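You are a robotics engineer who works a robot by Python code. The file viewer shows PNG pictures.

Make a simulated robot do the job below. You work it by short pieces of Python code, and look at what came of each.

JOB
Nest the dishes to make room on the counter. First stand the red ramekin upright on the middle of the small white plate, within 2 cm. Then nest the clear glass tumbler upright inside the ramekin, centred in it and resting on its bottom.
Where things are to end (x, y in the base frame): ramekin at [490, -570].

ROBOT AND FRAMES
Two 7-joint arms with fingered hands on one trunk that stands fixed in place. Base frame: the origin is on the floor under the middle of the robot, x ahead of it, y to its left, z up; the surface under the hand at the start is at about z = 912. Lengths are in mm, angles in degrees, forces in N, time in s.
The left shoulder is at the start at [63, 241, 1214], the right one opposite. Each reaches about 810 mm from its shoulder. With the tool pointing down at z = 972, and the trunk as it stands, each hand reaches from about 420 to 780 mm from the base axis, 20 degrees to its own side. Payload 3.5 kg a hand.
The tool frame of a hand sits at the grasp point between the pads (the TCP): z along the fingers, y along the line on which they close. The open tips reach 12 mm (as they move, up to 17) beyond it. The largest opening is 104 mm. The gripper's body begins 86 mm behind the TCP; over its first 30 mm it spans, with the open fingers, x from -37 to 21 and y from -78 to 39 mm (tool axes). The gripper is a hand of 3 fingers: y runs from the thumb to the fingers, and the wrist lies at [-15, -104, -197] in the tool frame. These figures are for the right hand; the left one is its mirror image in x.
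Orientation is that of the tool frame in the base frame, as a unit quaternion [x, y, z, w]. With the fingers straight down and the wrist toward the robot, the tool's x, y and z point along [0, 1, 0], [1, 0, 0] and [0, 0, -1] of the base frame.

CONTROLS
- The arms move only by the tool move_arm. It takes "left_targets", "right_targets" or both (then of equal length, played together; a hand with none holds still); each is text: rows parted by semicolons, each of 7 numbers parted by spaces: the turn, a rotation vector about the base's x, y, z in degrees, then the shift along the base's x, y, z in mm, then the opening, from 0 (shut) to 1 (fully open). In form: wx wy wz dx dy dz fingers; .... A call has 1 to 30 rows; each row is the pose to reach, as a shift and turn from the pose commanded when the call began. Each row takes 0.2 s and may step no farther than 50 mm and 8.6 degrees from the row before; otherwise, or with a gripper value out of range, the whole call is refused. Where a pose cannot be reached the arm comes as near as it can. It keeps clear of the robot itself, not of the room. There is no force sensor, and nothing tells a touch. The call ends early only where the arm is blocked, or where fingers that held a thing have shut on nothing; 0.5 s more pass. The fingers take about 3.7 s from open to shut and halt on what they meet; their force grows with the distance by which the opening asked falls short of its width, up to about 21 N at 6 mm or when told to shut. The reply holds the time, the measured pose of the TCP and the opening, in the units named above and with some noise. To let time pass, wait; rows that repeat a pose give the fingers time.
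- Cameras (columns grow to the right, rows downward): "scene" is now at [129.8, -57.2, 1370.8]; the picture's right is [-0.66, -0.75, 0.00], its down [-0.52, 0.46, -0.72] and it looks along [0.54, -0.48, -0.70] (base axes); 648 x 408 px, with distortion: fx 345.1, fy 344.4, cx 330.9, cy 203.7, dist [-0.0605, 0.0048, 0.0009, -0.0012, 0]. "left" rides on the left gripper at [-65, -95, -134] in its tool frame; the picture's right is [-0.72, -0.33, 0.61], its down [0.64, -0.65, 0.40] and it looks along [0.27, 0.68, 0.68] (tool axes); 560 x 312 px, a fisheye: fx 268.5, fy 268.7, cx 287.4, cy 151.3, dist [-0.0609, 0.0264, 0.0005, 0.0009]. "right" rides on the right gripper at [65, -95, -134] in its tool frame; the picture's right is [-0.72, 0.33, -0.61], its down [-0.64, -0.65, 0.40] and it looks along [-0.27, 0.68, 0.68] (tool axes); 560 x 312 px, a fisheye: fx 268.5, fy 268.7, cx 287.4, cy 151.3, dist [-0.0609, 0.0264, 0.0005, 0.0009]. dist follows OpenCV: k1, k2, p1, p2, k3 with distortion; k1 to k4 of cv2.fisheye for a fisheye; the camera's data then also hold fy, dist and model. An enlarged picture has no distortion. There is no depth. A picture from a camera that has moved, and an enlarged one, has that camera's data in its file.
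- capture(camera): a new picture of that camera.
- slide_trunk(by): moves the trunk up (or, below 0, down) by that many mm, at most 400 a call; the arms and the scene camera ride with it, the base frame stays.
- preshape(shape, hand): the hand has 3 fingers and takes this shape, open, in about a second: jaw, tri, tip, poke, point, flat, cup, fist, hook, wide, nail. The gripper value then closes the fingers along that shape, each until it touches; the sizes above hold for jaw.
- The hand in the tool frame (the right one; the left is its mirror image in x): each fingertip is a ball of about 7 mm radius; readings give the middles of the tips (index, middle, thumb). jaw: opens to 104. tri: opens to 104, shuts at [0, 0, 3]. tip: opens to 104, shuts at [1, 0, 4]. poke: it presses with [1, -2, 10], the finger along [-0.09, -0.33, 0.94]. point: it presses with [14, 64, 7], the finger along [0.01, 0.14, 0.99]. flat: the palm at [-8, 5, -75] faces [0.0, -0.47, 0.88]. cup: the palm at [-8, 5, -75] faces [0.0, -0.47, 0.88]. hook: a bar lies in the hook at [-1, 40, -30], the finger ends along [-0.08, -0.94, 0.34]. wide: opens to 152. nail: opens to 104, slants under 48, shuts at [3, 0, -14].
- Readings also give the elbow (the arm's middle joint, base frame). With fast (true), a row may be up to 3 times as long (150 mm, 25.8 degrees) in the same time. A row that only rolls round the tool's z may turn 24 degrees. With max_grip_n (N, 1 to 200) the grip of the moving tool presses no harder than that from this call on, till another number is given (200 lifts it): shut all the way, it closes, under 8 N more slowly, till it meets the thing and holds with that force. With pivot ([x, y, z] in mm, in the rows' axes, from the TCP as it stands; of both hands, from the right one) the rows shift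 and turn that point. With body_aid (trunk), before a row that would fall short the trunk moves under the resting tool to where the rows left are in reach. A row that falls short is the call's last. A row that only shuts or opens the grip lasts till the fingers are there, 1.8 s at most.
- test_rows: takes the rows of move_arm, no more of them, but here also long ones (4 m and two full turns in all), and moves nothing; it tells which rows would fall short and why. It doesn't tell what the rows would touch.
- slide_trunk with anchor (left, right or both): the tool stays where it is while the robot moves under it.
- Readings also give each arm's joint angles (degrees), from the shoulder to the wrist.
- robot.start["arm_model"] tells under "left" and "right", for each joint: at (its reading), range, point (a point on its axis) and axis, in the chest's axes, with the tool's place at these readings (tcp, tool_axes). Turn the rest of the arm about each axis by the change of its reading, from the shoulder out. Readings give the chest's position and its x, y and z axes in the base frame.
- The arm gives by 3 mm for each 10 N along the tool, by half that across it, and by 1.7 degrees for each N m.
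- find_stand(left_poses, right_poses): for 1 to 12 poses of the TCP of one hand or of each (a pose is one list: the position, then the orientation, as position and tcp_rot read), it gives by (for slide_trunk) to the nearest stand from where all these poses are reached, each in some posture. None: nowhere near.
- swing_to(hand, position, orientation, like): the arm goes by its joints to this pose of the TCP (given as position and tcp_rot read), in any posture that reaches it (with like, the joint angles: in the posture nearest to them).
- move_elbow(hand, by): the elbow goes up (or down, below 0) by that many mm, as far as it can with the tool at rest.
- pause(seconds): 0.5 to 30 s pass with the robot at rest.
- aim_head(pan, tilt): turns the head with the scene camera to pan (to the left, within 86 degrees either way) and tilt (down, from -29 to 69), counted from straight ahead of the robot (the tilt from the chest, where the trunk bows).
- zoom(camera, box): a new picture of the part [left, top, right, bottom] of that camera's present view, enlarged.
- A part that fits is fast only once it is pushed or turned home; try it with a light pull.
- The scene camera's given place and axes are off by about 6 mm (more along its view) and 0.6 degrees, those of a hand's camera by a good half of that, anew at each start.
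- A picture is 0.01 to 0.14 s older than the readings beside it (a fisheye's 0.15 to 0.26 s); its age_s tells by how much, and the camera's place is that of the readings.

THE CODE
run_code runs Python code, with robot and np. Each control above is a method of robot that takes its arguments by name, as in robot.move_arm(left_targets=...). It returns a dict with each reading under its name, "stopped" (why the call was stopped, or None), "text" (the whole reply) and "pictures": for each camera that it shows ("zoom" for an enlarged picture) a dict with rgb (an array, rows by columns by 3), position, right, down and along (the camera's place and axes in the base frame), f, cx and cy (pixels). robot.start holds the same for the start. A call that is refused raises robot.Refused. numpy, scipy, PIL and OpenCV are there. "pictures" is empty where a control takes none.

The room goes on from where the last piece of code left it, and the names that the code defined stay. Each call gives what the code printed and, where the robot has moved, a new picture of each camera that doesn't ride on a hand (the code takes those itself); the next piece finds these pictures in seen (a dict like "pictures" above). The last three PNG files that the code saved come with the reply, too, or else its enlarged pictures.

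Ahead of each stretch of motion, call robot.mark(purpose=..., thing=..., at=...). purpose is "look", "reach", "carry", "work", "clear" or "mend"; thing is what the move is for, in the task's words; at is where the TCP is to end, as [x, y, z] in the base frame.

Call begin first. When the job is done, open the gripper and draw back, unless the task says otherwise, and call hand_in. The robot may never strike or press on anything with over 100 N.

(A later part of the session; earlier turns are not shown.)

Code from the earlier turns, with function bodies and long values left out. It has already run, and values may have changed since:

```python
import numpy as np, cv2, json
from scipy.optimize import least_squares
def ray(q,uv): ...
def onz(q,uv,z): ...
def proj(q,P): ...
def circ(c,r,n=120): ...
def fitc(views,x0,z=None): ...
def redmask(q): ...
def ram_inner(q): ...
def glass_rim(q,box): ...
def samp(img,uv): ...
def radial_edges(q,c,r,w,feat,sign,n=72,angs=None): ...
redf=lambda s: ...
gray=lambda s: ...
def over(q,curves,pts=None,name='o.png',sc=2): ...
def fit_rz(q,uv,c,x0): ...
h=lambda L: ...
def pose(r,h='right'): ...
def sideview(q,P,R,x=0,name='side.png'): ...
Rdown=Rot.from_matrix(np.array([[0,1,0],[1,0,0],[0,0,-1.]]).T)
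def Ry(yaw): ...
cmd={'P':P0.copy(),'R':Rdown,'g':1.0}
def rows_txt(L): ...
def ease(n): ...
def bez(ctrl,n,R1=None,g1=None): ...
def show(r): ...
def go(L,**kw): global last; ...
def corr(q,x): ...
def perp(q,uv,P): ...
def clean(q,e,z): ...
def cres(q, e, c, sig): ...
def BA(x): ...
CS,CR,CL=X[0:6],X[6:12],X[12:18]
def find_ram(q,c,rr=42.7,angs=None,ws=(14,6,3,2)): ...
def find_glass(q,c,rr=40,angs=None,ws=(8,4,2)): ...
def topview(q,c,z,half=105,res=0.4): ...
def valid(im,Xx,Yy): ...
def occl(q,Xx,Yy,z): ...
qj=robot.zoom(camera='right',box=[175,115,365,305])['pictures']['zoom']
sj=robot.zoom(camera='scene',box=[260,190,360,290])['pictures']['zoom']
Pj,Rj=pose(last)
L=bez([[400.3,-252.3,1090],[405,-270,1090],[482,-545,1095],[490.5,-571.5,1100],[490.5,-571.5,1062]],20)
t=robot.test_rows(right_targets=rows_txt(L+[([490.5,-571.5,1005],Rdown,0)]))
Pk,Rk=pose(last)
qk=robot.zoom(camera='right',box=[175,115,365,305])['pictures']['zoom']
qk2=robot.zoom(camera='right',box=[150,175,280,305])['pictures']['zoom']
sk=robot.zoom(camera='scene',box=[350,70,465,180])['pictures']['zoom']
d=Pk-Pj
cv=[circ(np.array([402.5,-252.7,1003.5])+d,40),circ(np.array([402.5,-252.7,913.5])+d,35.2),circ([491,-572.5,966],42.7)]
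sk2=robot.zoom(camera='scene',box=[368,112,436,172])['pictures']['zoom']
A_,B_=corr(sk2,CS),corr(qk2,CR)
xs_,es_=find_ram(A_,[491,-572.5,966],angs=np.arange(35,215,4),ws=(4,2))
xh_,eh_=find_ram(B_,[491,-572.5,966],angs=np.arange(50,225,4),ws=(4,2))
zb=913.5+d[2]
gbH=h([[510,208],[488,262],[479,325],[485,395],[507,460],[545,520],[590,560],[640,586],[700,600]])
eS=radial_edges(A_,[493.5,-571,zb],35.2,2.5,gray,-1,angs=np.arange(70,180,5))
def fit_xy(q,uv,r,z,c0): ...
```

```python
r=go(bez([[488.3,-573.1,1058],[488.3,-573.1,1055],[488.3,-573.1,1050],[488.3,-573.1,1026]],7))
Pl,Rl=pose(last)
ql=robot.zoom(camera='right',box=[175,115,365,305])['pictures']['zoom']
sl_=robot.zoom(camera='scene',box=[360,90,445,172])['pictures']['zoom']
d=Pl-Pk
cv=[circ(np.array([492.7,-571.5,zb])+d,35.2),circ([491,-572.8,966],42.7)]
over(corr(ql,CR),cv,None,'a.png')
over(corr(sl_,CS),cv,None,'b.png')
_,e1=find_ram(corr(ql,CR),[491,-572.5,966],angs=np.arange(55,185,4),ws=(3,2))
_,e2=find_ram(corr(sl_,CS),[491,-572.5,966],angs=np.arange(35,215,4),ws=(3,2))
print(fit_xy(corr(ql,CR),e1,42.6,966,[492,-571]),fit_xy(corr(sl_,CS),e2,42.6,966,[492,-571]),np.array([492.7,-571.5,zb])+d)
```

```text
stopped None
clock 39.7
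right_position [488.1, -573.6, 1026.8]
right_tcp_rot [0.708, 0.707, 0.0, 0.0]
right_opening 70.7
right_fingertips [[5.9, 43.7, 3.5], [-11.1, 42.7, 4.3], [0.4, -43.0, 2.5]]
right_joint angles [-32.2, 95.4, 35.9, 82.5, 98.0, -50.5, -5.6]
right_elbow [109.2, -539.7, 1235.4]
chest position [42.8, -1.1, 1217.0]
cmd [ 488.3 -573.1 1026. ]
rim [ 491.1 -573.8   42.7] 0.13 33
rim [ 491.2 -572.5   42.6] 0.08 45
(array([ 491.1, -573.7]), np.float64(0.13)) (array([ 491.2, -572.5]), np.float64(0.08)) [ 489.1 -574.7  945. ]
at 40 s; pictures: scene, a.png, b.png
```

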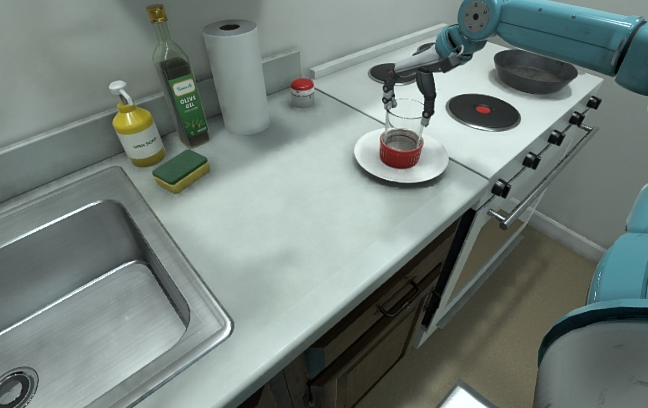

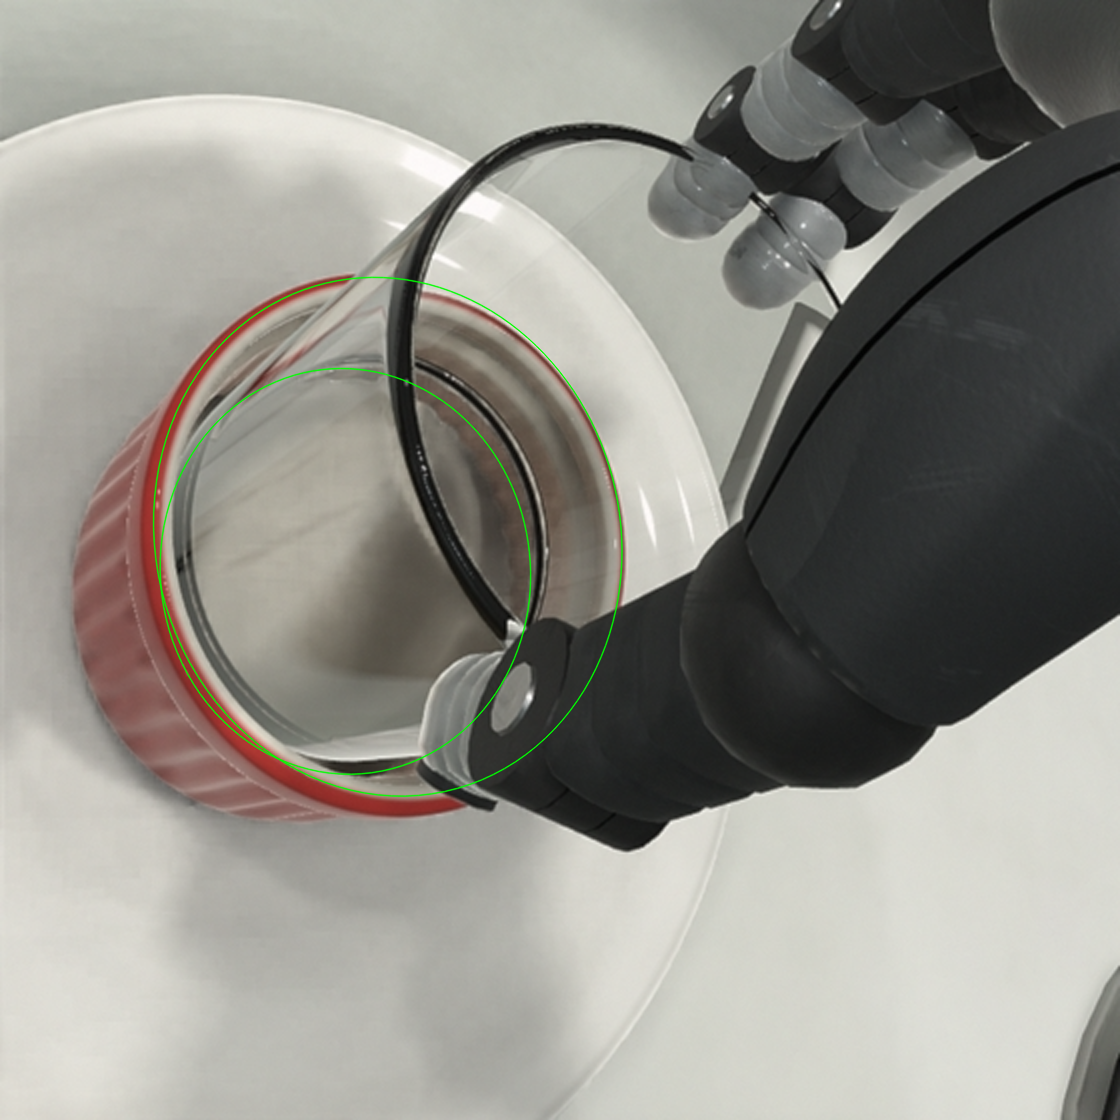

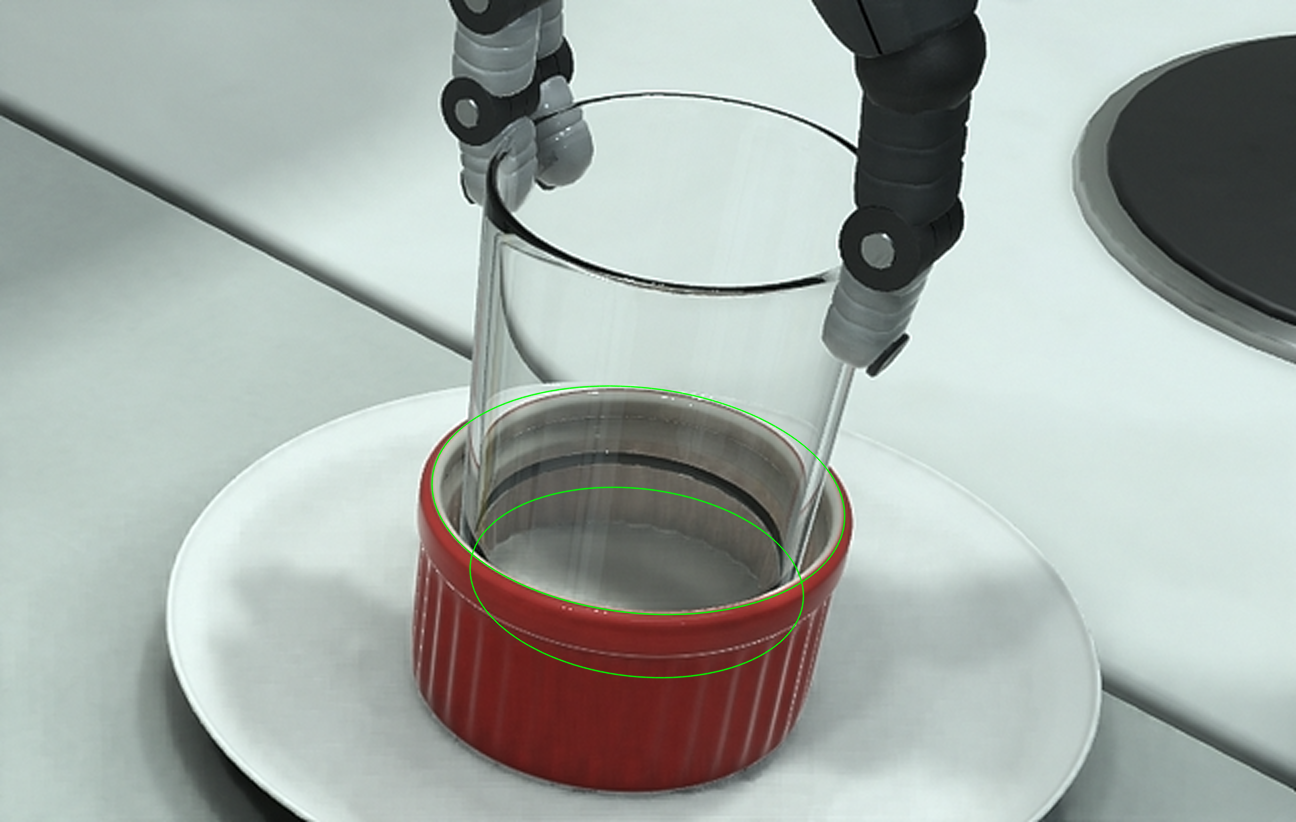

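```python
r=go(bez([[488.3,-573.1,1007.5]],5))
Pm,Rm=pose(last)
qm=robot.zoom(camera='right',box=[175,115,365,305])['pictures']['zoom']
sm=robot.zoom(camera='scene',box=[360,90,445,172])['pictures']['zoom']
cv=[circ([491,-572.8,966],42.7)]
over(corr(qm,CR),cv,None,'a.png')
over(corr(sm,CS),cv,None,'b.png');
```

```text
stopped None
clock 40.9
right_position [490.1, -573.2, 1009.8]
right_tcp_rot [0.708, 0.707, 0.0, 0.0]
right_opening 70.6
right_fingertips [[5.9, 43.7, 3.5], [-11.1, 42.7, 4.3], [2.0, -43.6, 2.9]]
right_joint angles [-34.0, 95.5, 34.4, 82.8, 98.3, -47.1, -5.5]
right_elbow [111.6, -537.1, 1232.0]
chest position [42.8, -0.9, 1217.0]
cmd [ 488.3 -573.1 1007.5]
at 41 s; pictures: scene, a.png, b.png
```

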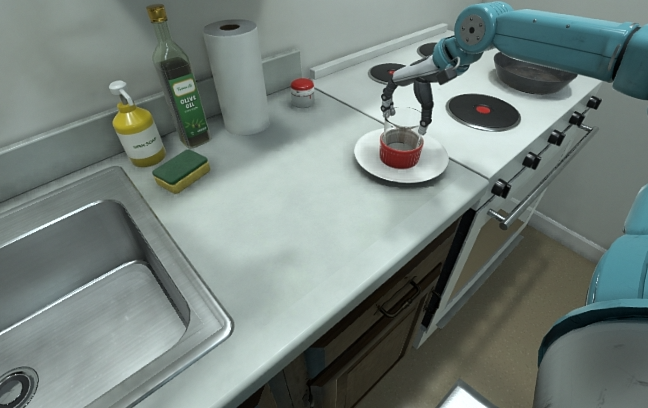

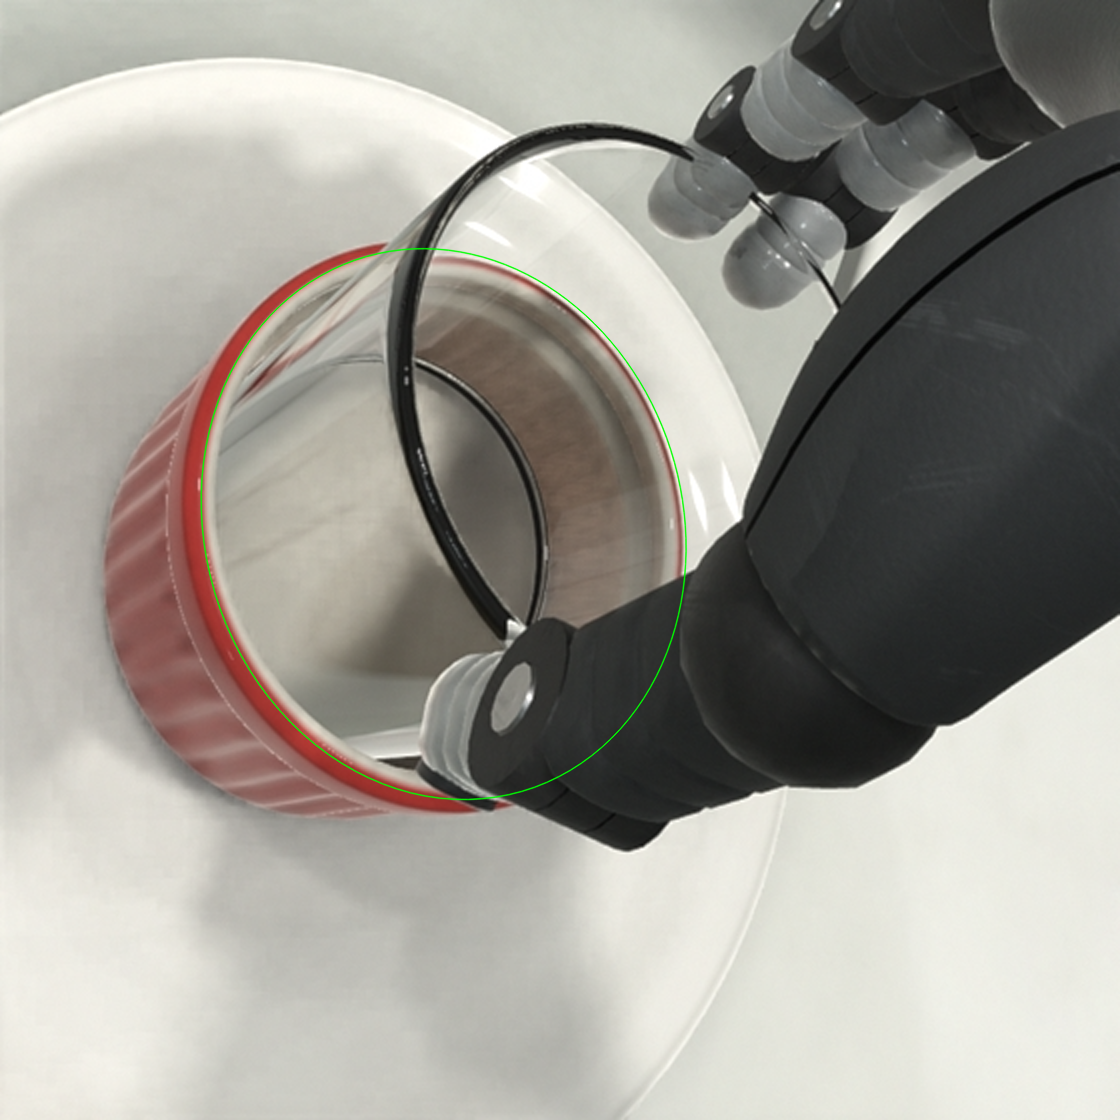

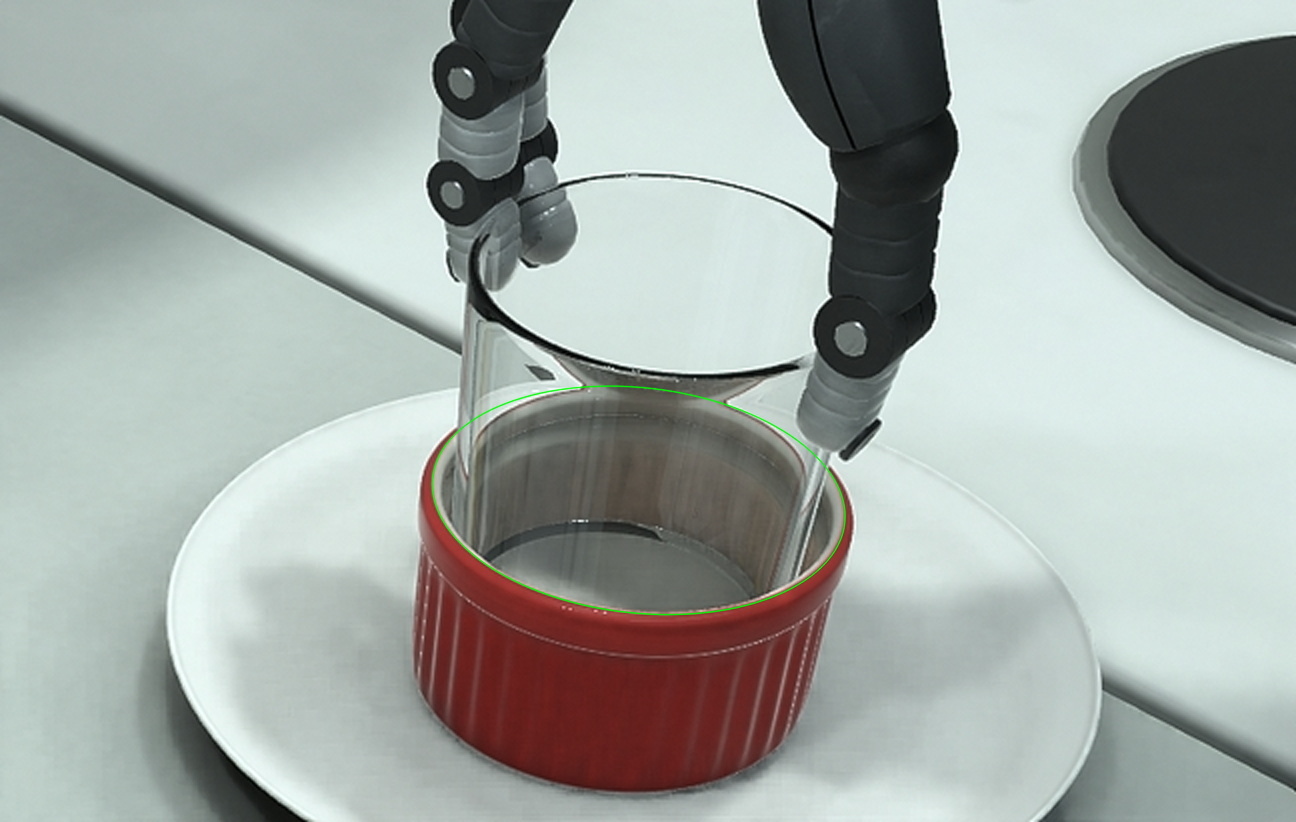

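```python
robot.mark(purpose='clear',thing='clear glass tumbler',at=[440,-530,1160])
r=go([(cmd['P'],cmd['R'],1.0)])
qn=robot.zoom(camera='right',box=[175,115,365,305])['pictures']['zoom']
sn=robot.zoom(camera='scene',box=[360,90,445,172])['pictures']['zoom']
cv=[circ([491,-572.8,966],42.7),circ([491,-572.8,1018],40)]
over(corr(qn,CR),cv,None,'a.png')
over(corr(sn,CS),cv,None,'b.png');
```

```text
stopped None
clock 42.5
right_position [488.8, -571.4, 1009.0]
right_tcp_rot [0.708, 0.707, 0.0, 0.0]
right_opening 97.8
right_fingertips [[6.8, 56.4, 2.5], [-12.7, 59.0, 3.0], [1.5, -58.3, 1.7]]
right_joint angles [-34.2, 95.6, 34.3, 82.7, 98.4, -46.9, -5.5]
right_elbow [111.6, -537.1, 1232.0]
chest position [42.6, -0.9, 1217.0]
cmd [ 488.3 -573.1 1007.5]
at 43 s; pictures: scene, a.png, b.png
```

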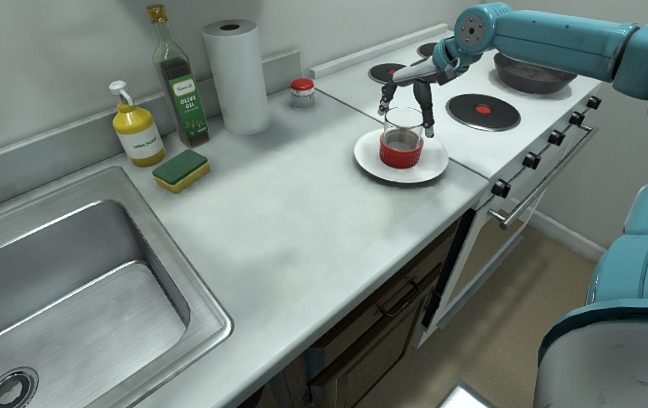

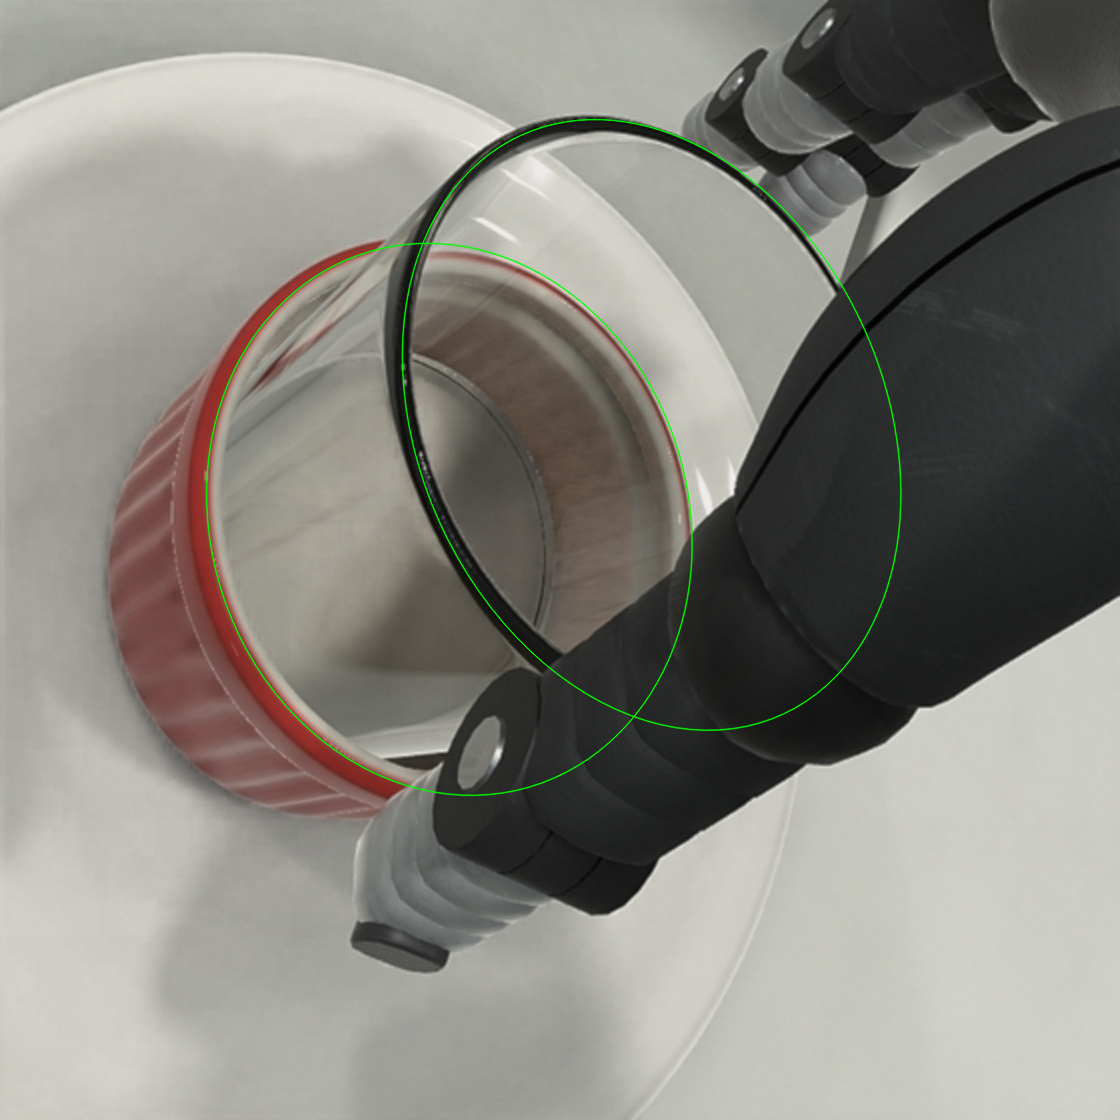

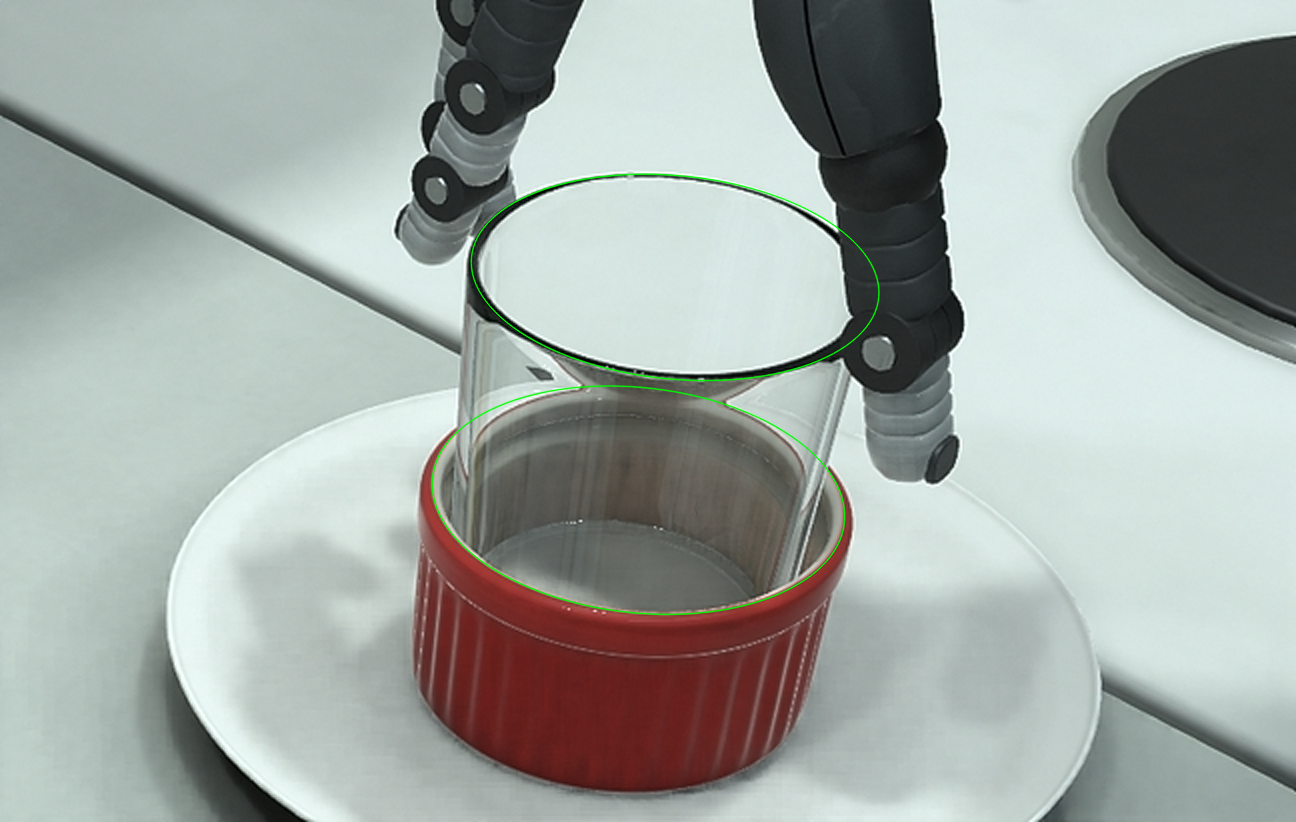

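```python
L=bez([[488.3,-573.1,1070],[488.3,-573.1,1110],[440,-530,1160]],10)
t=robot.test_rows(right_targets=rows_txt(L)); assert 'every row is in reach' in t['text'],t['text']
r=go(L)
so=robot.zoom(camera='scene',box=[345,98,460,192])['pictures']['zoom']
ro=robot.capture(camera='right')['pictures']['right']
u=proj(corr(ro,CR),circ([490,-574,932],105)); u2=proj(corr(ro,CR),circ([490,-574,1018],45)); u=np.vstack([u,u2])
bx=[int(max(0,u[:,0].min())),int(max(0,u[:,1].min())),int(min(560,u[:,0].max())),int(min(312,u[:,1].max()))]
qo=robot.zoom(camera='right',box=bx)['pictures']['zoom']
A_,B_=corr(so,CS),corr(qo,CR)
_,g1=find_glass(A_,[491,-572.8,1018],ws=(3,2)); _,g2=find_glass(B_,[491,-572.8,1018],ws=(3,2),angs=np.arange(-20,190,4))
print('glass',fitc([(A_,g1),(B_,g2)],[491,-572,40,1018]))
find_ram(A_,[491,-572.5,966],angs=np.arange(35,215,4),ws=(3,2)); find_ram(B_,[491,-572.5,966],angs=np.arange(60,200,4),ws=(3,2))
ep=radial_edges(A_,[490,-574.5,932],100,4,gray,-1,angs=np.arange(10,230,5)); print('plate',fitc([(A_,ep)],[490,-574,100,932],z=932))
cv=[circ([491,-572.8,966],42.7),circ([491,-572.8,1018],40),circ([490,-574.5,932],100)]
over(A_,cv,None,'a.png'); over(B_,cv,None,'b.png');
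```

```text
stopped None
clock 47.4
right_position [442.2, -528.6, 1160.5]
right_tcp_rot [0.708, 0.706, 0.0, 0.002]
right_opening 97.9
right_fingertips [[6.8, 56.4, 2.5], [-12.7, 59.0, 3.0], [1.5, -58.3, 1.7]]
right_joint angles [-11.1, 90.3, 45.3, 95.2, 89.2, -80.3, 5.4]
right_elbow [90.1, -540.5, 1232.9]
chest position [42.6, -0.9, 1217.0]
cmd [ 440. -530. 1160.]
glass rim [ 491.7 -572.2   39.8] 0.39 65
glass rim [ 488.2 -571.1   40.1] 0.28 53
glass (array([ 487.9, -568.7,   39.3, 1020.7]), np.float64(0.97))
rim [ 491.2 -572.6   42.7] 0.13 45
rim [ 489.2 -573.    42.9] 0.1 35
plate (array([ 489.9, -575.2,   99.7]), np.float64(0.14))
at 48 s; pictures: scene, a.png, b.png
```

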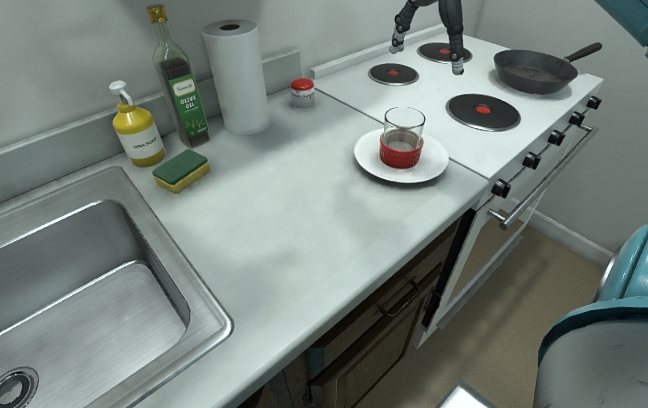

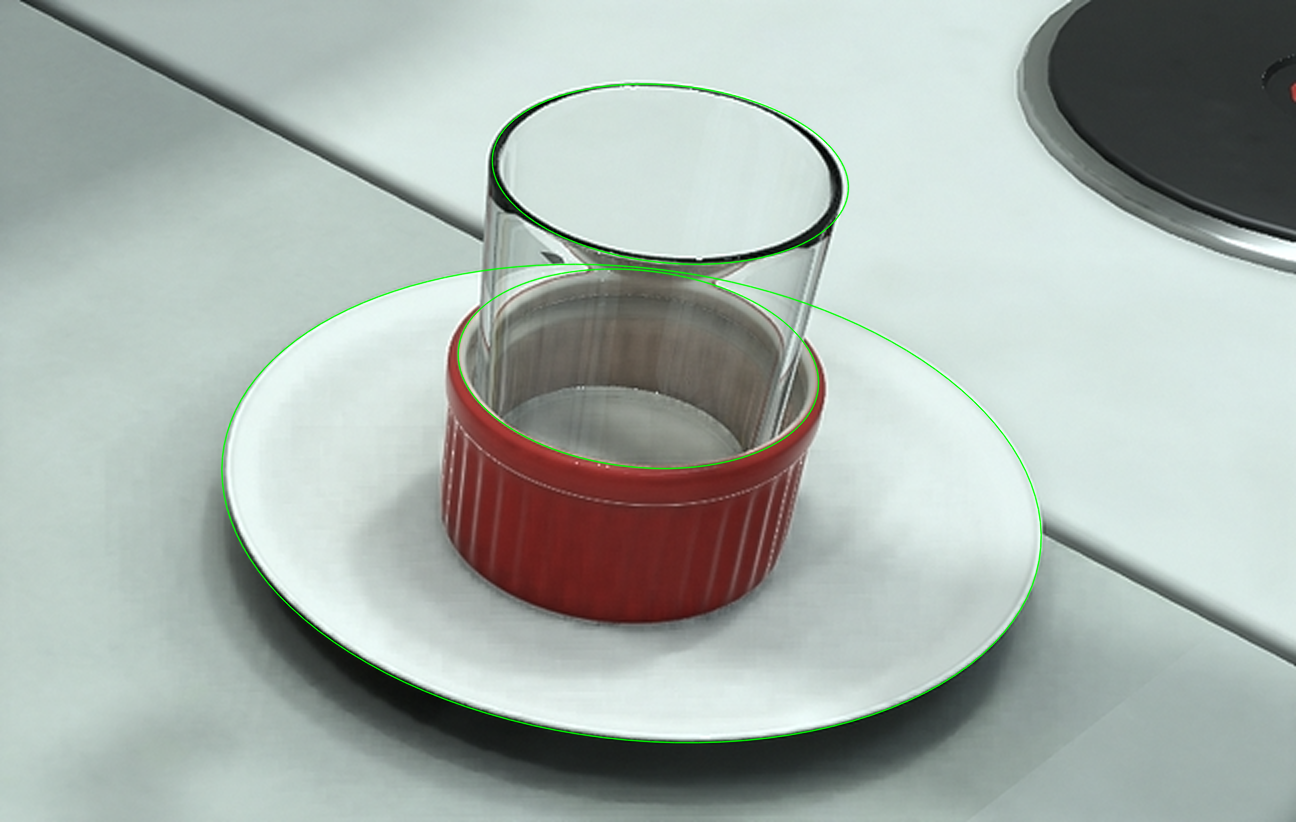

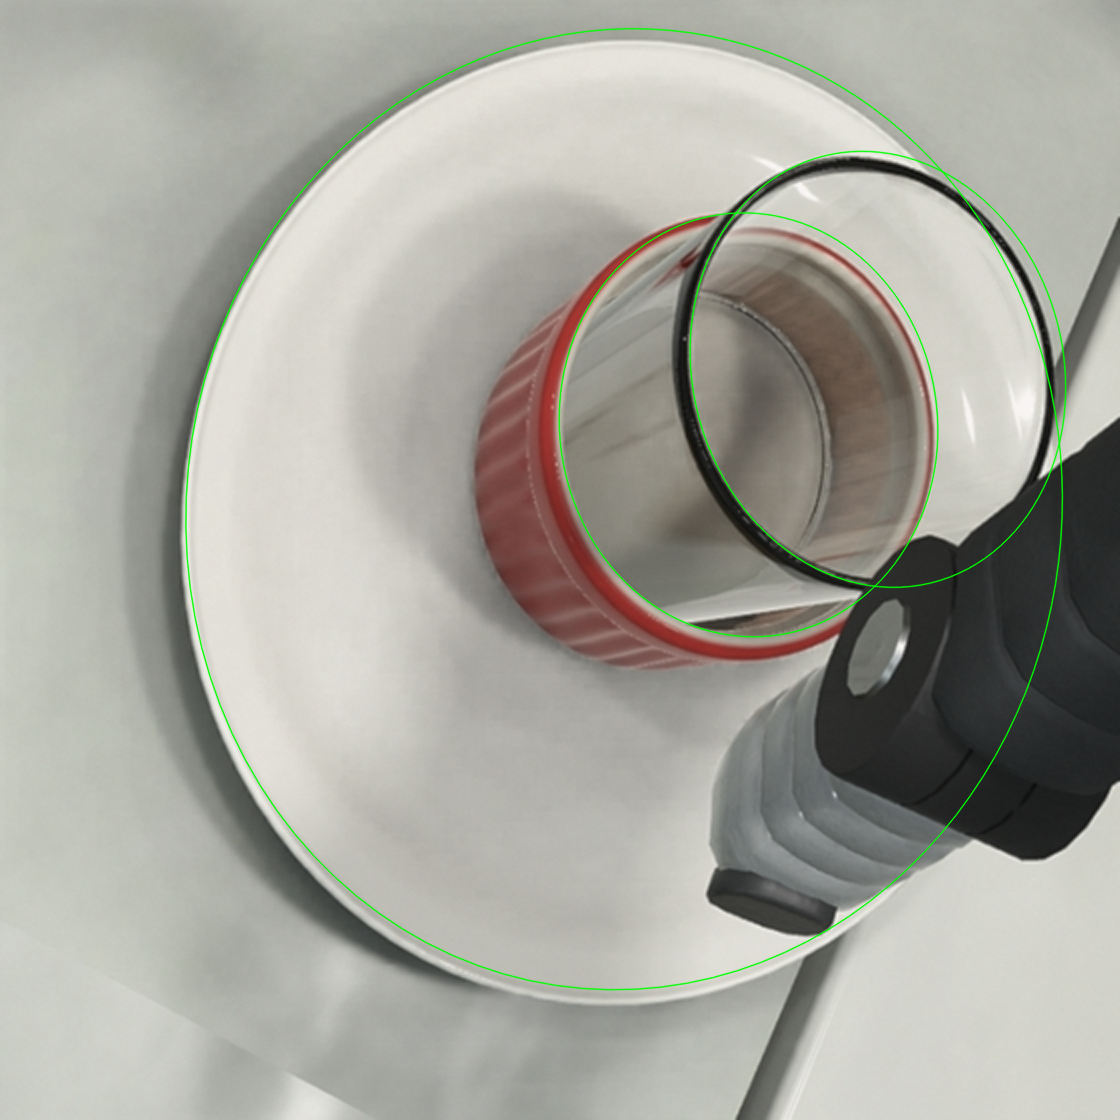

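Request:
hand_in()

```text
Handed in.
```

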